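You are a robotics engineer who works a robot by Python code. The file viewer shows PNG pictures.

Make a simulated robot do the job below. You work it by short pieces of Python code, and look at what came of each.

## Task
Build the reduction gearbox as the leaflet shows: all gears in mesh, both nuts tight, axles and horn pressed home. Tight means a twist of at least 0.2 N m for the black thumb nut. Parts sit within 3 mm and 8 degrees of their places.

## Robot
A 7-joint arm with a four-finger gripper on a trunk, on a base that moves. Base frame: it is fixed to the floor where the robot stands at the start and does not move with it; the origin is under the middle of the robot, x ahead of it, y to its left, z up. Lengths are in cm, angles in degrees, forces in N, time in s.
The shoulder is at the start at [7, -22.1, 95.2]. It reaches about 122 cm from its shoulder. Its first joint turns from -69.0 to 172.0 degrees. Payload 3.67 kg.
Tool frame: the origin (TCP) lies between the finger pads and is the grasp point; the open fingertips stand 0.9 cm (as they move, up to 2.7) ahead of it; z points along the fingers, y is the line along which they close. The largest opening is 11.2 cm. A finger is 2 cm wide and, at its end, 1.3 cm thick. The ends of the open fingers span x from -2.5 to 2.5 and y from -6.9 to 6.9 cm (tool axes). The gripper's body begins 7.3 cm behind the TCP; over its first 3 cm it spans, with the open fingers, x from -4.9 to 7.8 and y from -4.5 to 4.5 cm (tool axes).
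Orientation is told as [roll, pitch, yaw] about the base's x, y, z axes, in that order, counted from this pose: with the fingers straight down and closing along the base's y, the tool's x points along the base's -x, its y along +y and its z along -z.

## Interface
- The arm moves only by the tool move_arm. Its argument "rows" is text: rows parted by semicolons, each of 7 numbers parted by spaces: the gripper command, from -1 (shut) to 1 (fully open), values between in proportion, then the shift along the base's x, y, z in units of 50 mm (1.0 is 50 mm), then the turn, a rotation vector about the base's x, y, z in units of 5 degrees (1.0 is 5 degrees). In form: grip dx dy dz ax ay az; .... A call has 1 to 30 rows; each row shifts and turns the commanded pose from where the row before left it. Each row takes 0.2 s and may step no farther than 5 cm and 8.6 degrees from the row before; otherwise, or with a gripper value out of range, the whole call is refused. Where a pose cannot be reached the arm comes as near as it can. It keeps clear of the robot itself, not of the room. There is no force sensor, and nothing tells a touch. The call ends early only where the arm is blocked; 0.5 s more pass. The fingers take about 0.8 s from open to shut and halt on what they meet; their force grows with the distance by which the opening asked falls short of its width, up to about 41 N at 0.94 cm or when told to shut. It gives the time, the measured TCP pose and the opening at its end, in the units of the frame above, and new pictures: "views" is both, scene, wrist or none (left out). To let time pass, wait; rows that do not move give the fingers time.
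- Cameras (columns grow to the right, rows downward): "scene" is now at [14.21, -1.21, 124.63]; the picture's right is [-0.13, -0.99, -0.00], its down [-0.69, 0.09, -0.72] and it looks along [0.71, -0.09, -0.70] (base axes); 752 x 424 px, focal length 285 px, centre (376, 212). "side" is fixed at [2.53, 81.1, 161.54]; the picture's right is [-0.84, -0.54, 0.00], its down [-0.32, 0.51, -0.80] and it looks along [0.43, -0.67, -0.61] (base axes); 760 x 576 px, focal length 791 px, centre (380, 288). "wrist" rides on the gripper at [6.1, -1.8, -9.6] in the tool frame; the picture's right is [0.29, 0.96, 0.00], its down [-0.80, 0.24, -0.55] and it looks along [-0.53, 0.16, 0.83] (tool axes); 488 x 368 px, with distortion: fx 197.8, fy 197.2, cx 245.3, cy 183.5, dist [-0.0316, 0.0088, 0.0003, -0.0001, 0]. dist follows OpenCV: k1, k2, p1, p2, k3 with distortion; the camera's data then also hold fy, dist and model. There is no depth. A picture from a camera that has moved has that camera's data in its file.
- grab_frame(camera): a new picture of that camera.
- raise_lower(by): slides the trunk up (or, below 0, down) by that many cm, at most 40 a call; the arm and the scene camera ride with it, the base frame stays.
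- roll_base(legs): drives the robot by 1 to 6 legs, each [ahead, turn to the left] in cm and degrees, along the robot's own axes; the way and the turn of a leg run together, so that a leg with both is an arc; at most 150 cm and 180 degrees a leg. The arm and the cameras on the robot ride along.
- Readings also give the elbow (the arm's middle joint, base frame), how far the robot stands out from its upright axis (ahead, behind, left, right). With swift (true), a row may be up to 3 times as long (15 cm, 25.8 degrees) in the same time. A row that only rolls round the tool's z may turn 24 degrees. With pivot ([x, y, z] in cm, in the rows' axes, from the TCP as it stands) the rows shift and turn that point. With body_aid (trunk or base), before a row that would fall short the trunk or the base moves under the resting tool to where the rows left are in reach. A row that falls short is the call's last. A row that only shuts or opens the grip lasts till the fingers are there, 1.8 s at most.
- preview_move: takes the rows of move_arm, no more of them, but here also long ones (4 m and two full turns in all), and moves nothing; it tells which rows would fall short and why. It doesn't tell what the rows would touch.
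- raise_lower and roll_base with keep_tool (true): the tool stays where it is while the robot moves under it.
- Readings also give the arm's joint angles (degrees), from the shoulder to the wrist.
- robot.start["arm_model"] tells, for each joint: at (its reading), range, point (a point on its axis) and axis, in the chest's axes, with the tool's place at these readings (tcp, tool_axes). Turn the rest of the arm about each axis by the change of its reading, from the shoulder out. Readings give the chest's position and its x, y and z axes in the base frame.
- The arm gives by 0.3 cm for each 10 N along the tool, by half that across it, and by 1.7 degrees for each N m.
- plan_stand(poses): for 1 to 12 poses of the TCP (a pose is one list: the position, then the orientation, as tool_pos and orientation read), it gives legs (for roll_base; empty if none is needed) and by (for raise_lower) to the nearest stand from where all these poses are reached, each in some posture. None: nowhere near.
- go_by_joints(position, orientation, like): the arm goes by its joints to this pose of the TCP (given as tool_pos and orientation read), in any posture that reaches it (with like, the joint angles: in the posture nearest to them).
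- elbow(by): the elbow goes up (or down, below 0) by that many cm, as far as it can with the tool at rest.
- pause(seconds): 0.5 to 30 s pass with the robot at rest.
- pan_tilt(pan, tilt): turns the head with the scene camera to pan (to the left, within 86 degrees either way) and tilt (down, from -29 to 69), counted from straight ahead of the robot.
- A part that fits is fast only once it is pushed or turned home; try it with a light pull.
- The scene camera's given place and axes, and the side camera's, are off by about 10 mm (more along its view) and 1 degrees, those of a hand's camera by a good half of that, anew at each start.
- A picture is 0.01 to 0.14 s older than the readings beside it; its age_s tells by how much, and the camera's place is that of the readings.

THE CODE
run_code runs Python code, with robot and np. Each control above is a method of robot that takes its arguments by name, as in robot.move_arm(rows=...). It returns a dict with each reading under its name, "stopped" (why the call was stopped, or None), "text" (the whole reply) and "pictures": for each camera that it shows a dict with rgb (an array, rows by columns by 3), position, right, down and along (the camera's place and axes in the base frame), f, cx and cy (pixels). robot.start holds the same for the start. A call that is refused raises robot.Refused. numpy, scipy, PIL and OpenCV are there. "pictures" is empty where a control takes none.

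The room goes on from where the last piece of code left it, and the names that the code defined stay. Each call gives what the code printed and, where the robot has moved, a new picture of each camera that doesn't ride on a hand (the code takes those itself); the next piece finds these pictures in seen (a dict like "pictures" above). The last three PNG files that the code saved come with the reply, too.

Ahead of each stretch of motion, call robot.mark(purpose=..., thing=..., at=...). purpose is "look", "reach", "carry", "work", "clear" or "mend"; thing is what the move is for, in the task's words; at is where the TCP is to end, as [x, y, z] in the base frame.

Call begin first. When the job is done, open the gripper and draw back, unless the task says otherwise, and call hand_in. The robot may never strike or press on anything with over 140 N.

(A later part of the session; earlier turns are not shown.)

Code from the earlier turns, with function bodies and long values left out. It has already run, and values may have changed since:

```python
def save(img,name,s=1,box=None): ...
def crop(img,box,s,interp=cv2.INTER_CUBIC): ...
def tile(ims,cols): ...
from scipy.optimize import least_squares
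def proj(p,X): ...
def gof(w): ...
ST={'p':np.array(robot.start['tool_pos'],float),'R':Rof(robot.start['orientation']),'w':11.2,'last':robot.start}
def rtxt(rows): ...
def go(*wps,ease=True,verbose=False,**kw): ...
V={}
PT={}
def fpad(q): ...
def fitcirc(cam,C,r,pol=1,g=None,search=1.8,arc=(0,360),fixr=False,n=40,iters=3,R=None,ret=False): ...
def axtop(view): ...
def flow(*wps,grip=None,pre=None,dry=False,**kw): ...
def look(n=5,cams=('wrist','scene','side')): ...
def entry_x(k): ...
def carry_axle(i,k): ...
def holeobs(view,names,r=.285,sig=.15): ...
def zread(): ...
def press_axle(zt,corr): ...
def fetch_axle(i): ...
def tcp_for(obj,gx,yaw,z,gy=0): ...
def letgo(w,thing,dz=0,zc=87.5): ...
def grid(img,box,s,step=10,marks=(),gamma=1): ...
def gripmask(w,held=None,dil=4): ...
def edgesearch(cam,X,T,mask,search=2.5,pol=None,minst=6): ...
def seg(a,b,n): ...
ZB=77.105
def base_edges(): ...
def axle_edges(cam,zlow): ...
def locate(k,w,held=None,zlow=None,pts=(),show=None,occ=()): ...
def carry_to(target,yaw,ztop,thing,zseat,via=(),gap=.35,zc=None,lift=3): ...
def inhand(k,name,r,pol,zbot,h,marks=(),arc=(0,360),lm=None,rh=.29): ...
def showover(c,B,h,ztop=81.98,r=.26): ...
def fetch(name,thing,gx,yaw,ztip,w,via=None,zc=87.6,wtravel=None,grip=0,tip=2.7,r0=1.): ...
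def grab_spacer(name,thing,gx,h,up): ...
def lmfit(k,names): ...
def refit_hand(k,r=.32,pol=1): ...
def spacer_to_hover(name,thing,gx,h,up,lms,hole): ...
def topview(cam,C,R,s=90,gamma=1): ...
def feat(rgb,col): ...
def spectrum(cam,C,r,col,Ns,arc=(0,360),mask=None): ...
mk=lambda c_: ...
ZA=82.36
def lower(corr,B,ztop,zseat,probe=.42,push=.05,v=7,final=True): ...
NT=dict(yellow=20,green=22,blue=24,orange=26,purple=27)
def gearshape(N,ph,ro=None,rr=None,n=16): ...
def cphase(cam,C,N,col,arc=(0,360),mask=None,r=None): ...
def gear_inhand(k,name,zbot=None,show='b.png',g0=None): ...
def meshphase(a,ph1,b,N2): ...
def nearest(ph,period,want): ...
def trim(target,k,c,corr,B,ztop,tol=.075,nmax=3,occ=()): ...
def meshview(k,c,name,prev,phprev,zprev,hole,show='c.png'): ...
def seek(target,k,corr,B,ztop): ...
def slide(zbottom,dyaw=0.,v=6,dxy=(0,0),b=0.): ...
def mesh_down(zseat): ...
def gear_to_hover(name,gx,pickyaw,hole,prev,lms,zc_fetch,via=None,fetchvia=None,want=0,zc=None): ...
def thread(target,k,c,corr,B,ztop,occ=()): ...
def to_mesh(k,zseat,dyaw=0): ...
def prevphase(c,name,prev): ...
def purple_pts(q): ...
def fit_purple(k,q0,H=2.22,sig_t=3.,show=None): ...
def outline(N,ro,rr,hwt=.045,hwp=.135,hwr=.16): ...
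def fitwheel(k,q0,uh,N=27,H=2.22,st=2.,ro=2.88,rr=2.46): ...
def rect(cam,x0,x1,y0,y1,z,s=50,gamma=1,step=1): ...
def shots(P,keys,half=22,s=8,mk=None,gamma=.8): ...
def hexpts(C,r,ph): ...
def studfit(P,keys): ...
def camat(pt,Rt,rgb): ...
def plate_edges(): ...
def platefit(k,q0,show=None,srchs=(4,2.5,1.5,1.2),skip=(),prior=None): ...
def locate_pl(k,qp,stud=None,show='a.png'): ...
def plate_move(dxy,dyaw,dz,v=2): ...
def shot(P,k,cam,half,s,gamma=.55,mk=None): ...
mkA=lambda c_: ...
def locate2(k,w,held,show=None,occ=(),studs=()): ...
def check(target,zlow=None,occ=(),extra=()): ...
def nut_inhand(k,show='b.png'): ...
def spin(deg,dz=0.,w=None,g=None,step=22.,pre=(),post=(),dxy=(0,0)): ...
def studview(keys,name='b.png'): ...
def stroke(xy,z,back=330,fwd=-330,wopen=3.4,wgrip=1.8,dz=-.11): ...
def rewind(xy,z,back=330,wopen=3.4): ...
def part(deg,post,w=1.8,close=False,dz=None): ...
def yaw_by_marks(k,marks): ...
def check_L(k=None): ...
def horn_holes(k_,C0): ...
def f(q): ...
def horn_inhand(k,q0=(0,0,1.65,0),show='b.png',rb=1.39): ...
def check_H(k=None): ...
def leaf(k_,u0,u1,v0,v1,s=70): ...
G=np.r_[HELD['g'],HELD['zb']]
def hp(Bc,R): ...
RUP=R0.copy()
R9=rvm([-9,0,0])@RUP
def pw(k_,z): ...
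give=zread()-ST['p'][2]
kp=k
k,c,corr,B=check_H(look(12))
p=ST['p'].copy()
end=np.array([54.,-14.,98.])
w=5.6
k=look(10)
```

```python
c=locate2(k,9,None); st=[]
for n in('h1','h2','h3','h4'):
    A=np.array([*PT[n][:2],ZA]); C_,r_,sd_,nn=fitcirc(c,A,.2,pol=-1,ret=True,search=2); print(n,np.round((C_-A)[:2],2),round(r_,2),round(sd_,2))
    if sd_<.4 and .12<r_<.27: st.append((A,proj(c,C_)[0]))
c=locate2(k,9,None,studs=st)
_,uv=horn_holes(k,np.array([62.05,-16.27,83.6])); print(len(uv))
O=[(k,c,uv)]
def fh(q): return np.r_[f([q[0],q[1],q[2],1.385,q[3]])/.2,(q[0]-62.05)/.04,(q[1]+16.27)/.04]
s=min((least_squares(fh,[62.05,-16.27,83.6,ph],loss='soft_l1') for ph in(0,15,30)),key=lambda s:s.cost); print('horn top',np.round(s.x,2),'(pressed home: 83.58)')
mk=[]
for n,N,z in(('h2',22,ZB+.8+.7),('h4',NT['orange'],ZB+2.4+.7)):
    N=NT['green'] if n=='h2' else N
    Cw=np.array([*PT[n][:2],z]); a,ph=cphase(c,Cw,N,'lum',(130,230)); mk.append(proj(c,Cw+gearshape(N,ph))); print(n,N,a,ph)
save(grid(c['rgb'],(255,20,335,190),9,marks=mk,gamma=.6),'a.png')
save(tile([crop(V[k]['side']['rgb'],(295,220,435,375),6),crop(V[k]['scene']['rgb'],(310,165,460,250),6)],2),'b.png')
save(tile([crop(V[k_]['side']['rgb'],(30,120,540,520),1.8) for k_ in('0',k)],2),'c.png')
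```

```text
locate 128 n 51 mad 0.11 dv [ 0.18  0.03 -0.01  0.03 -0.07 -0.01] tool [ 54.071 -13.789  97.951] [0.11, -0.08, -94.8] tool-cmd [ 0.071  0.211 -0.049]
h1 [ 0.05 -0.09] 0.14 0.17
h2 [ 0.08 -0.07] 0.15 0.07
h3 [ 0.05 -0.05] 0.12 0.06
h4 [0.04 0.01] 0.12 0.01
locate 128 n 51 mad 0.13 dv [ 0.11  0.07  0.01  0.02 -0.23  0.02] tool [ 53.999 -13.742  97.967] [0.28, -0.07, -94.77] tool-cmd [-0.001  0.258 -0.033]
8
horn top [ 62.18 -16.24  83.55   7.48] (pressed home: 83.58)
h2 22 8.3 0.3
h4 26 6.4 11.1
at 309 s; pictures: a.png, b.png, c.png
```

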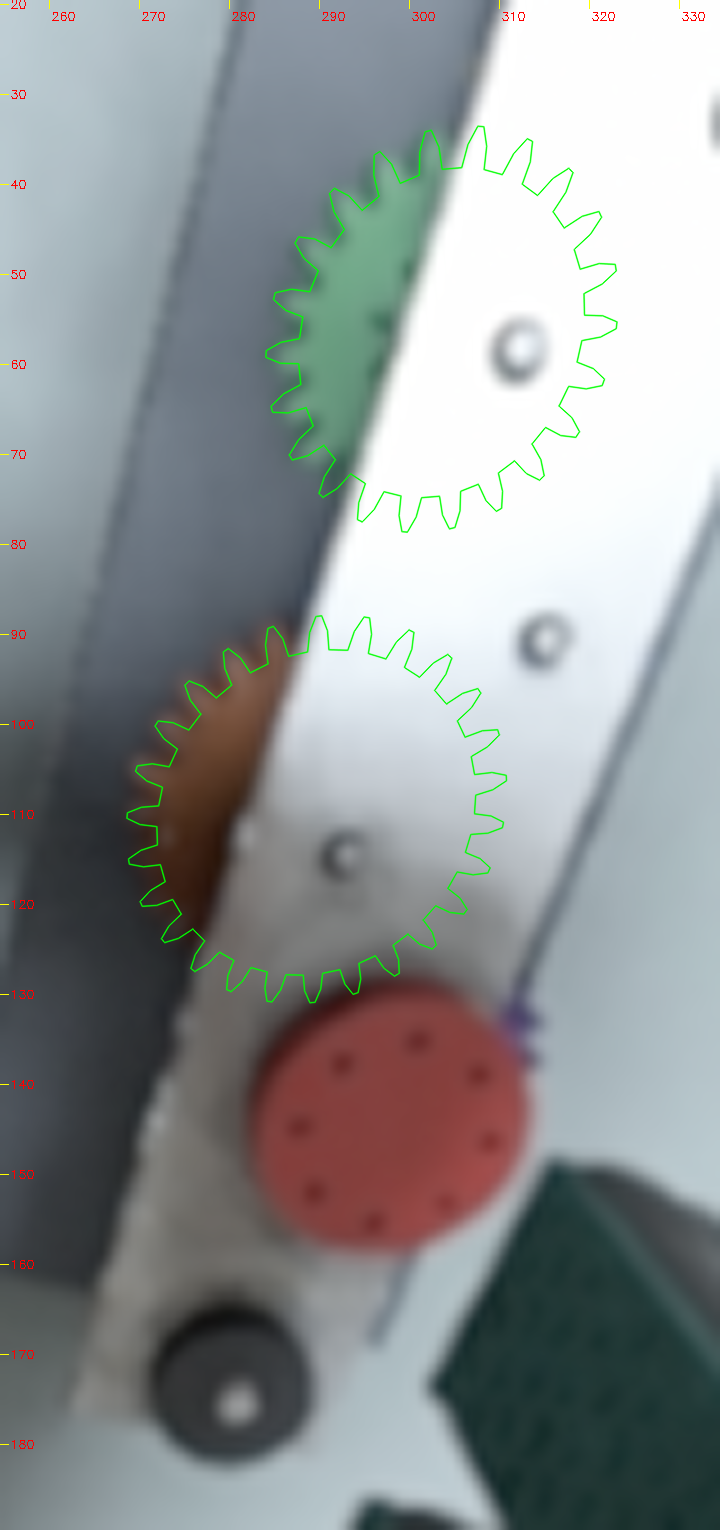

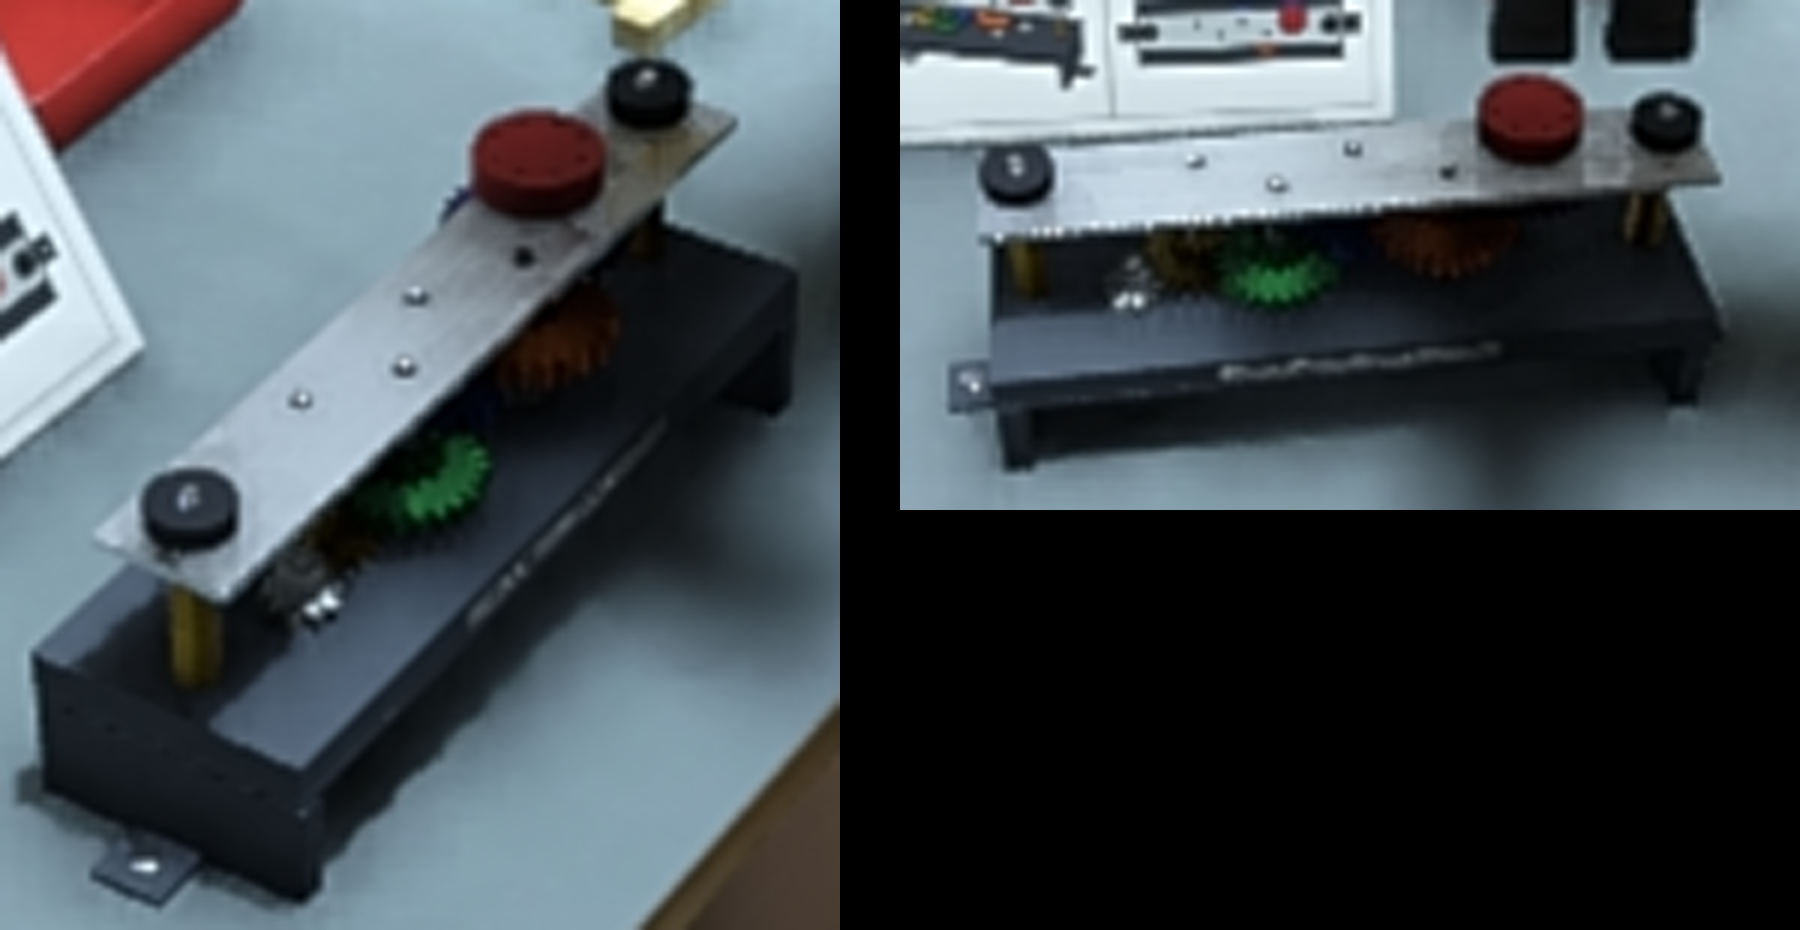

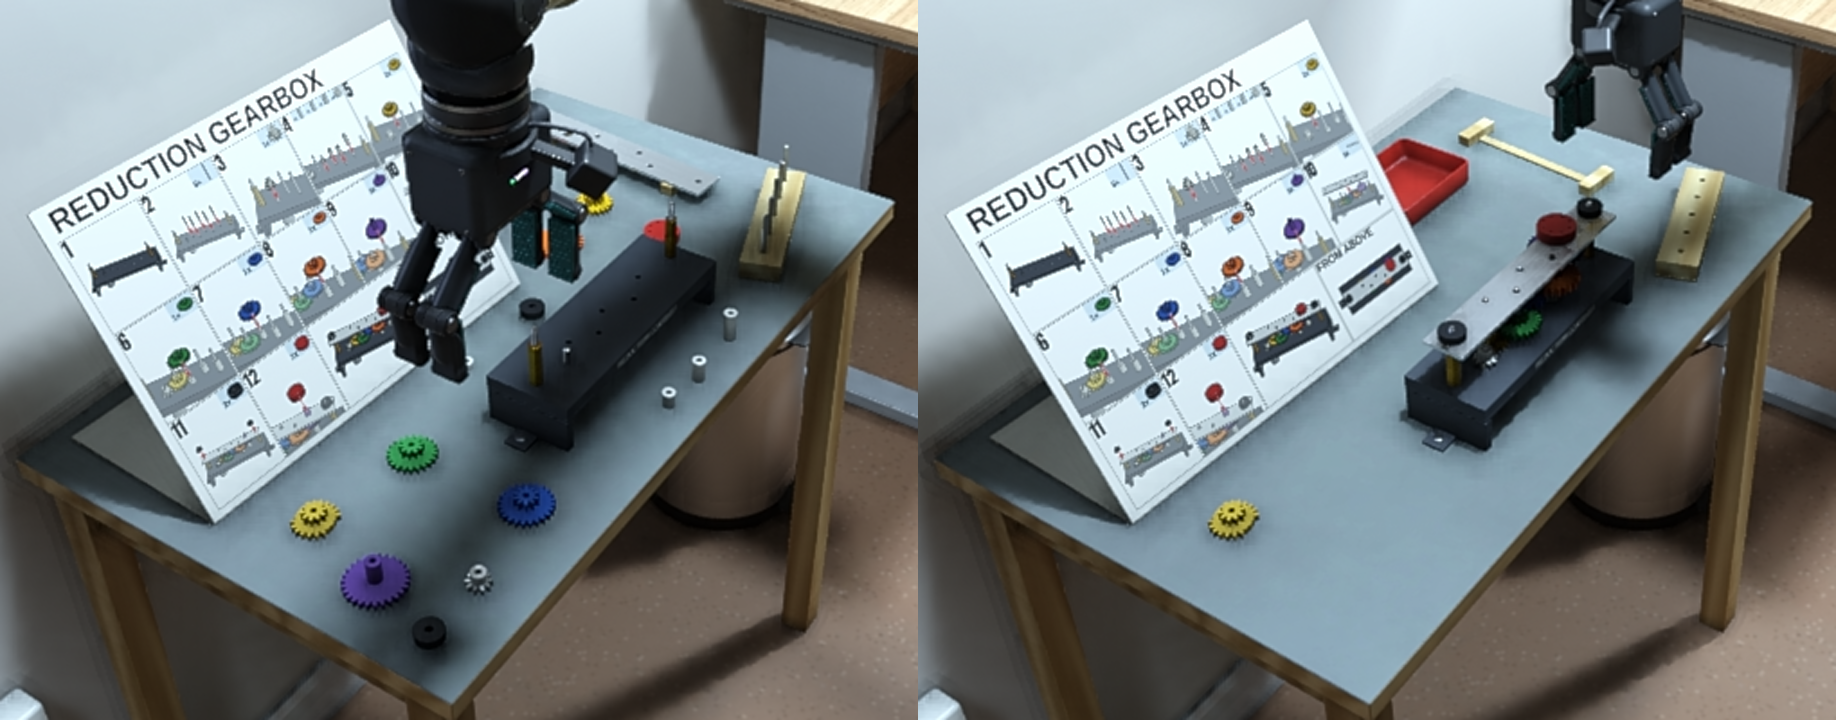

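```python
save(tile([grid(V[k_]['side']['rgb'],(362,234,402,264),14,gamma=.6) for k_ in('126','127',k)],3),'a.png')
for k_ in('117','126','127','122',k):
    im=V[k_]['side']['rgb']; red=(im[...,0]-im[...,1])/(im[...,0]+im[...,1]+10); out=[]
    for u in(377,379,381):
        col=red[250:262,u]; th=.5*(col[:2].mean()+col[-2:].mean()); j=np.where(col<th)[0][0]; out.append(round(250+j-1+(col[j-1]-th)/(col[j-1]-col[j]),2))
    print(k_,out)
```

```text
117 [np.float64(253.65), np.float64(254.56), np.float64(255.3)]
126 [np.float64(254.16), np.float64(254.68), np.float64(255.38)]
127 [np.float64(252.79), np.float64(253.54), np.float64(253.93)]
122 [np.float64(252.13), np.float64(252.74), np.float64(253.18)]
128 [np.float64(253.97), np.float64(254.65), np.float64(255.42)]
at 309 s; pictures: a.png
```

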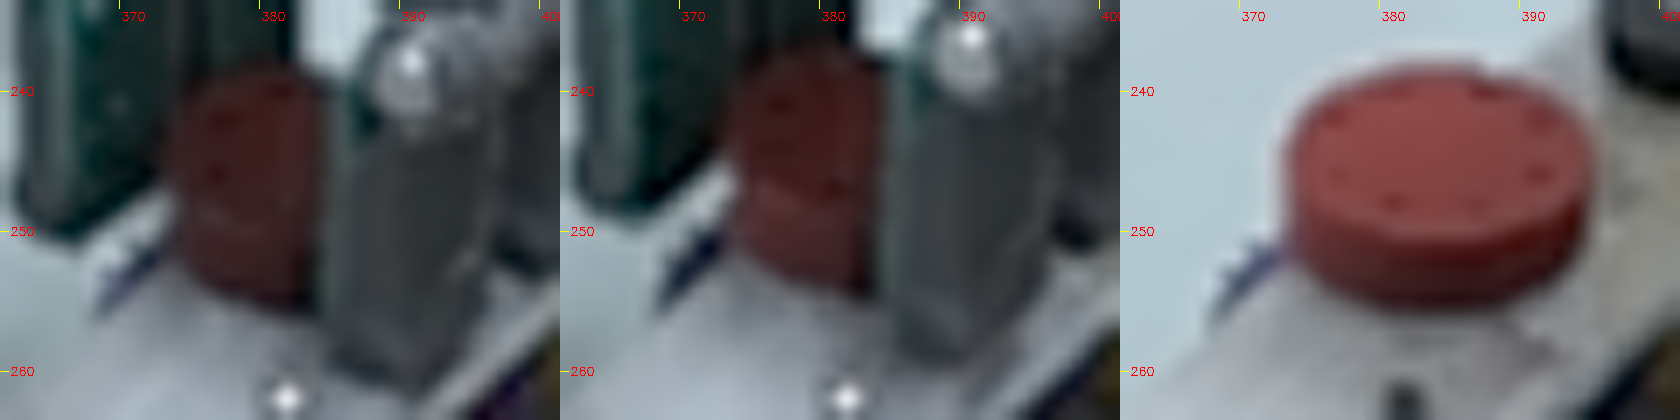

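Request:
hand_in()

```text
Handed in.
```

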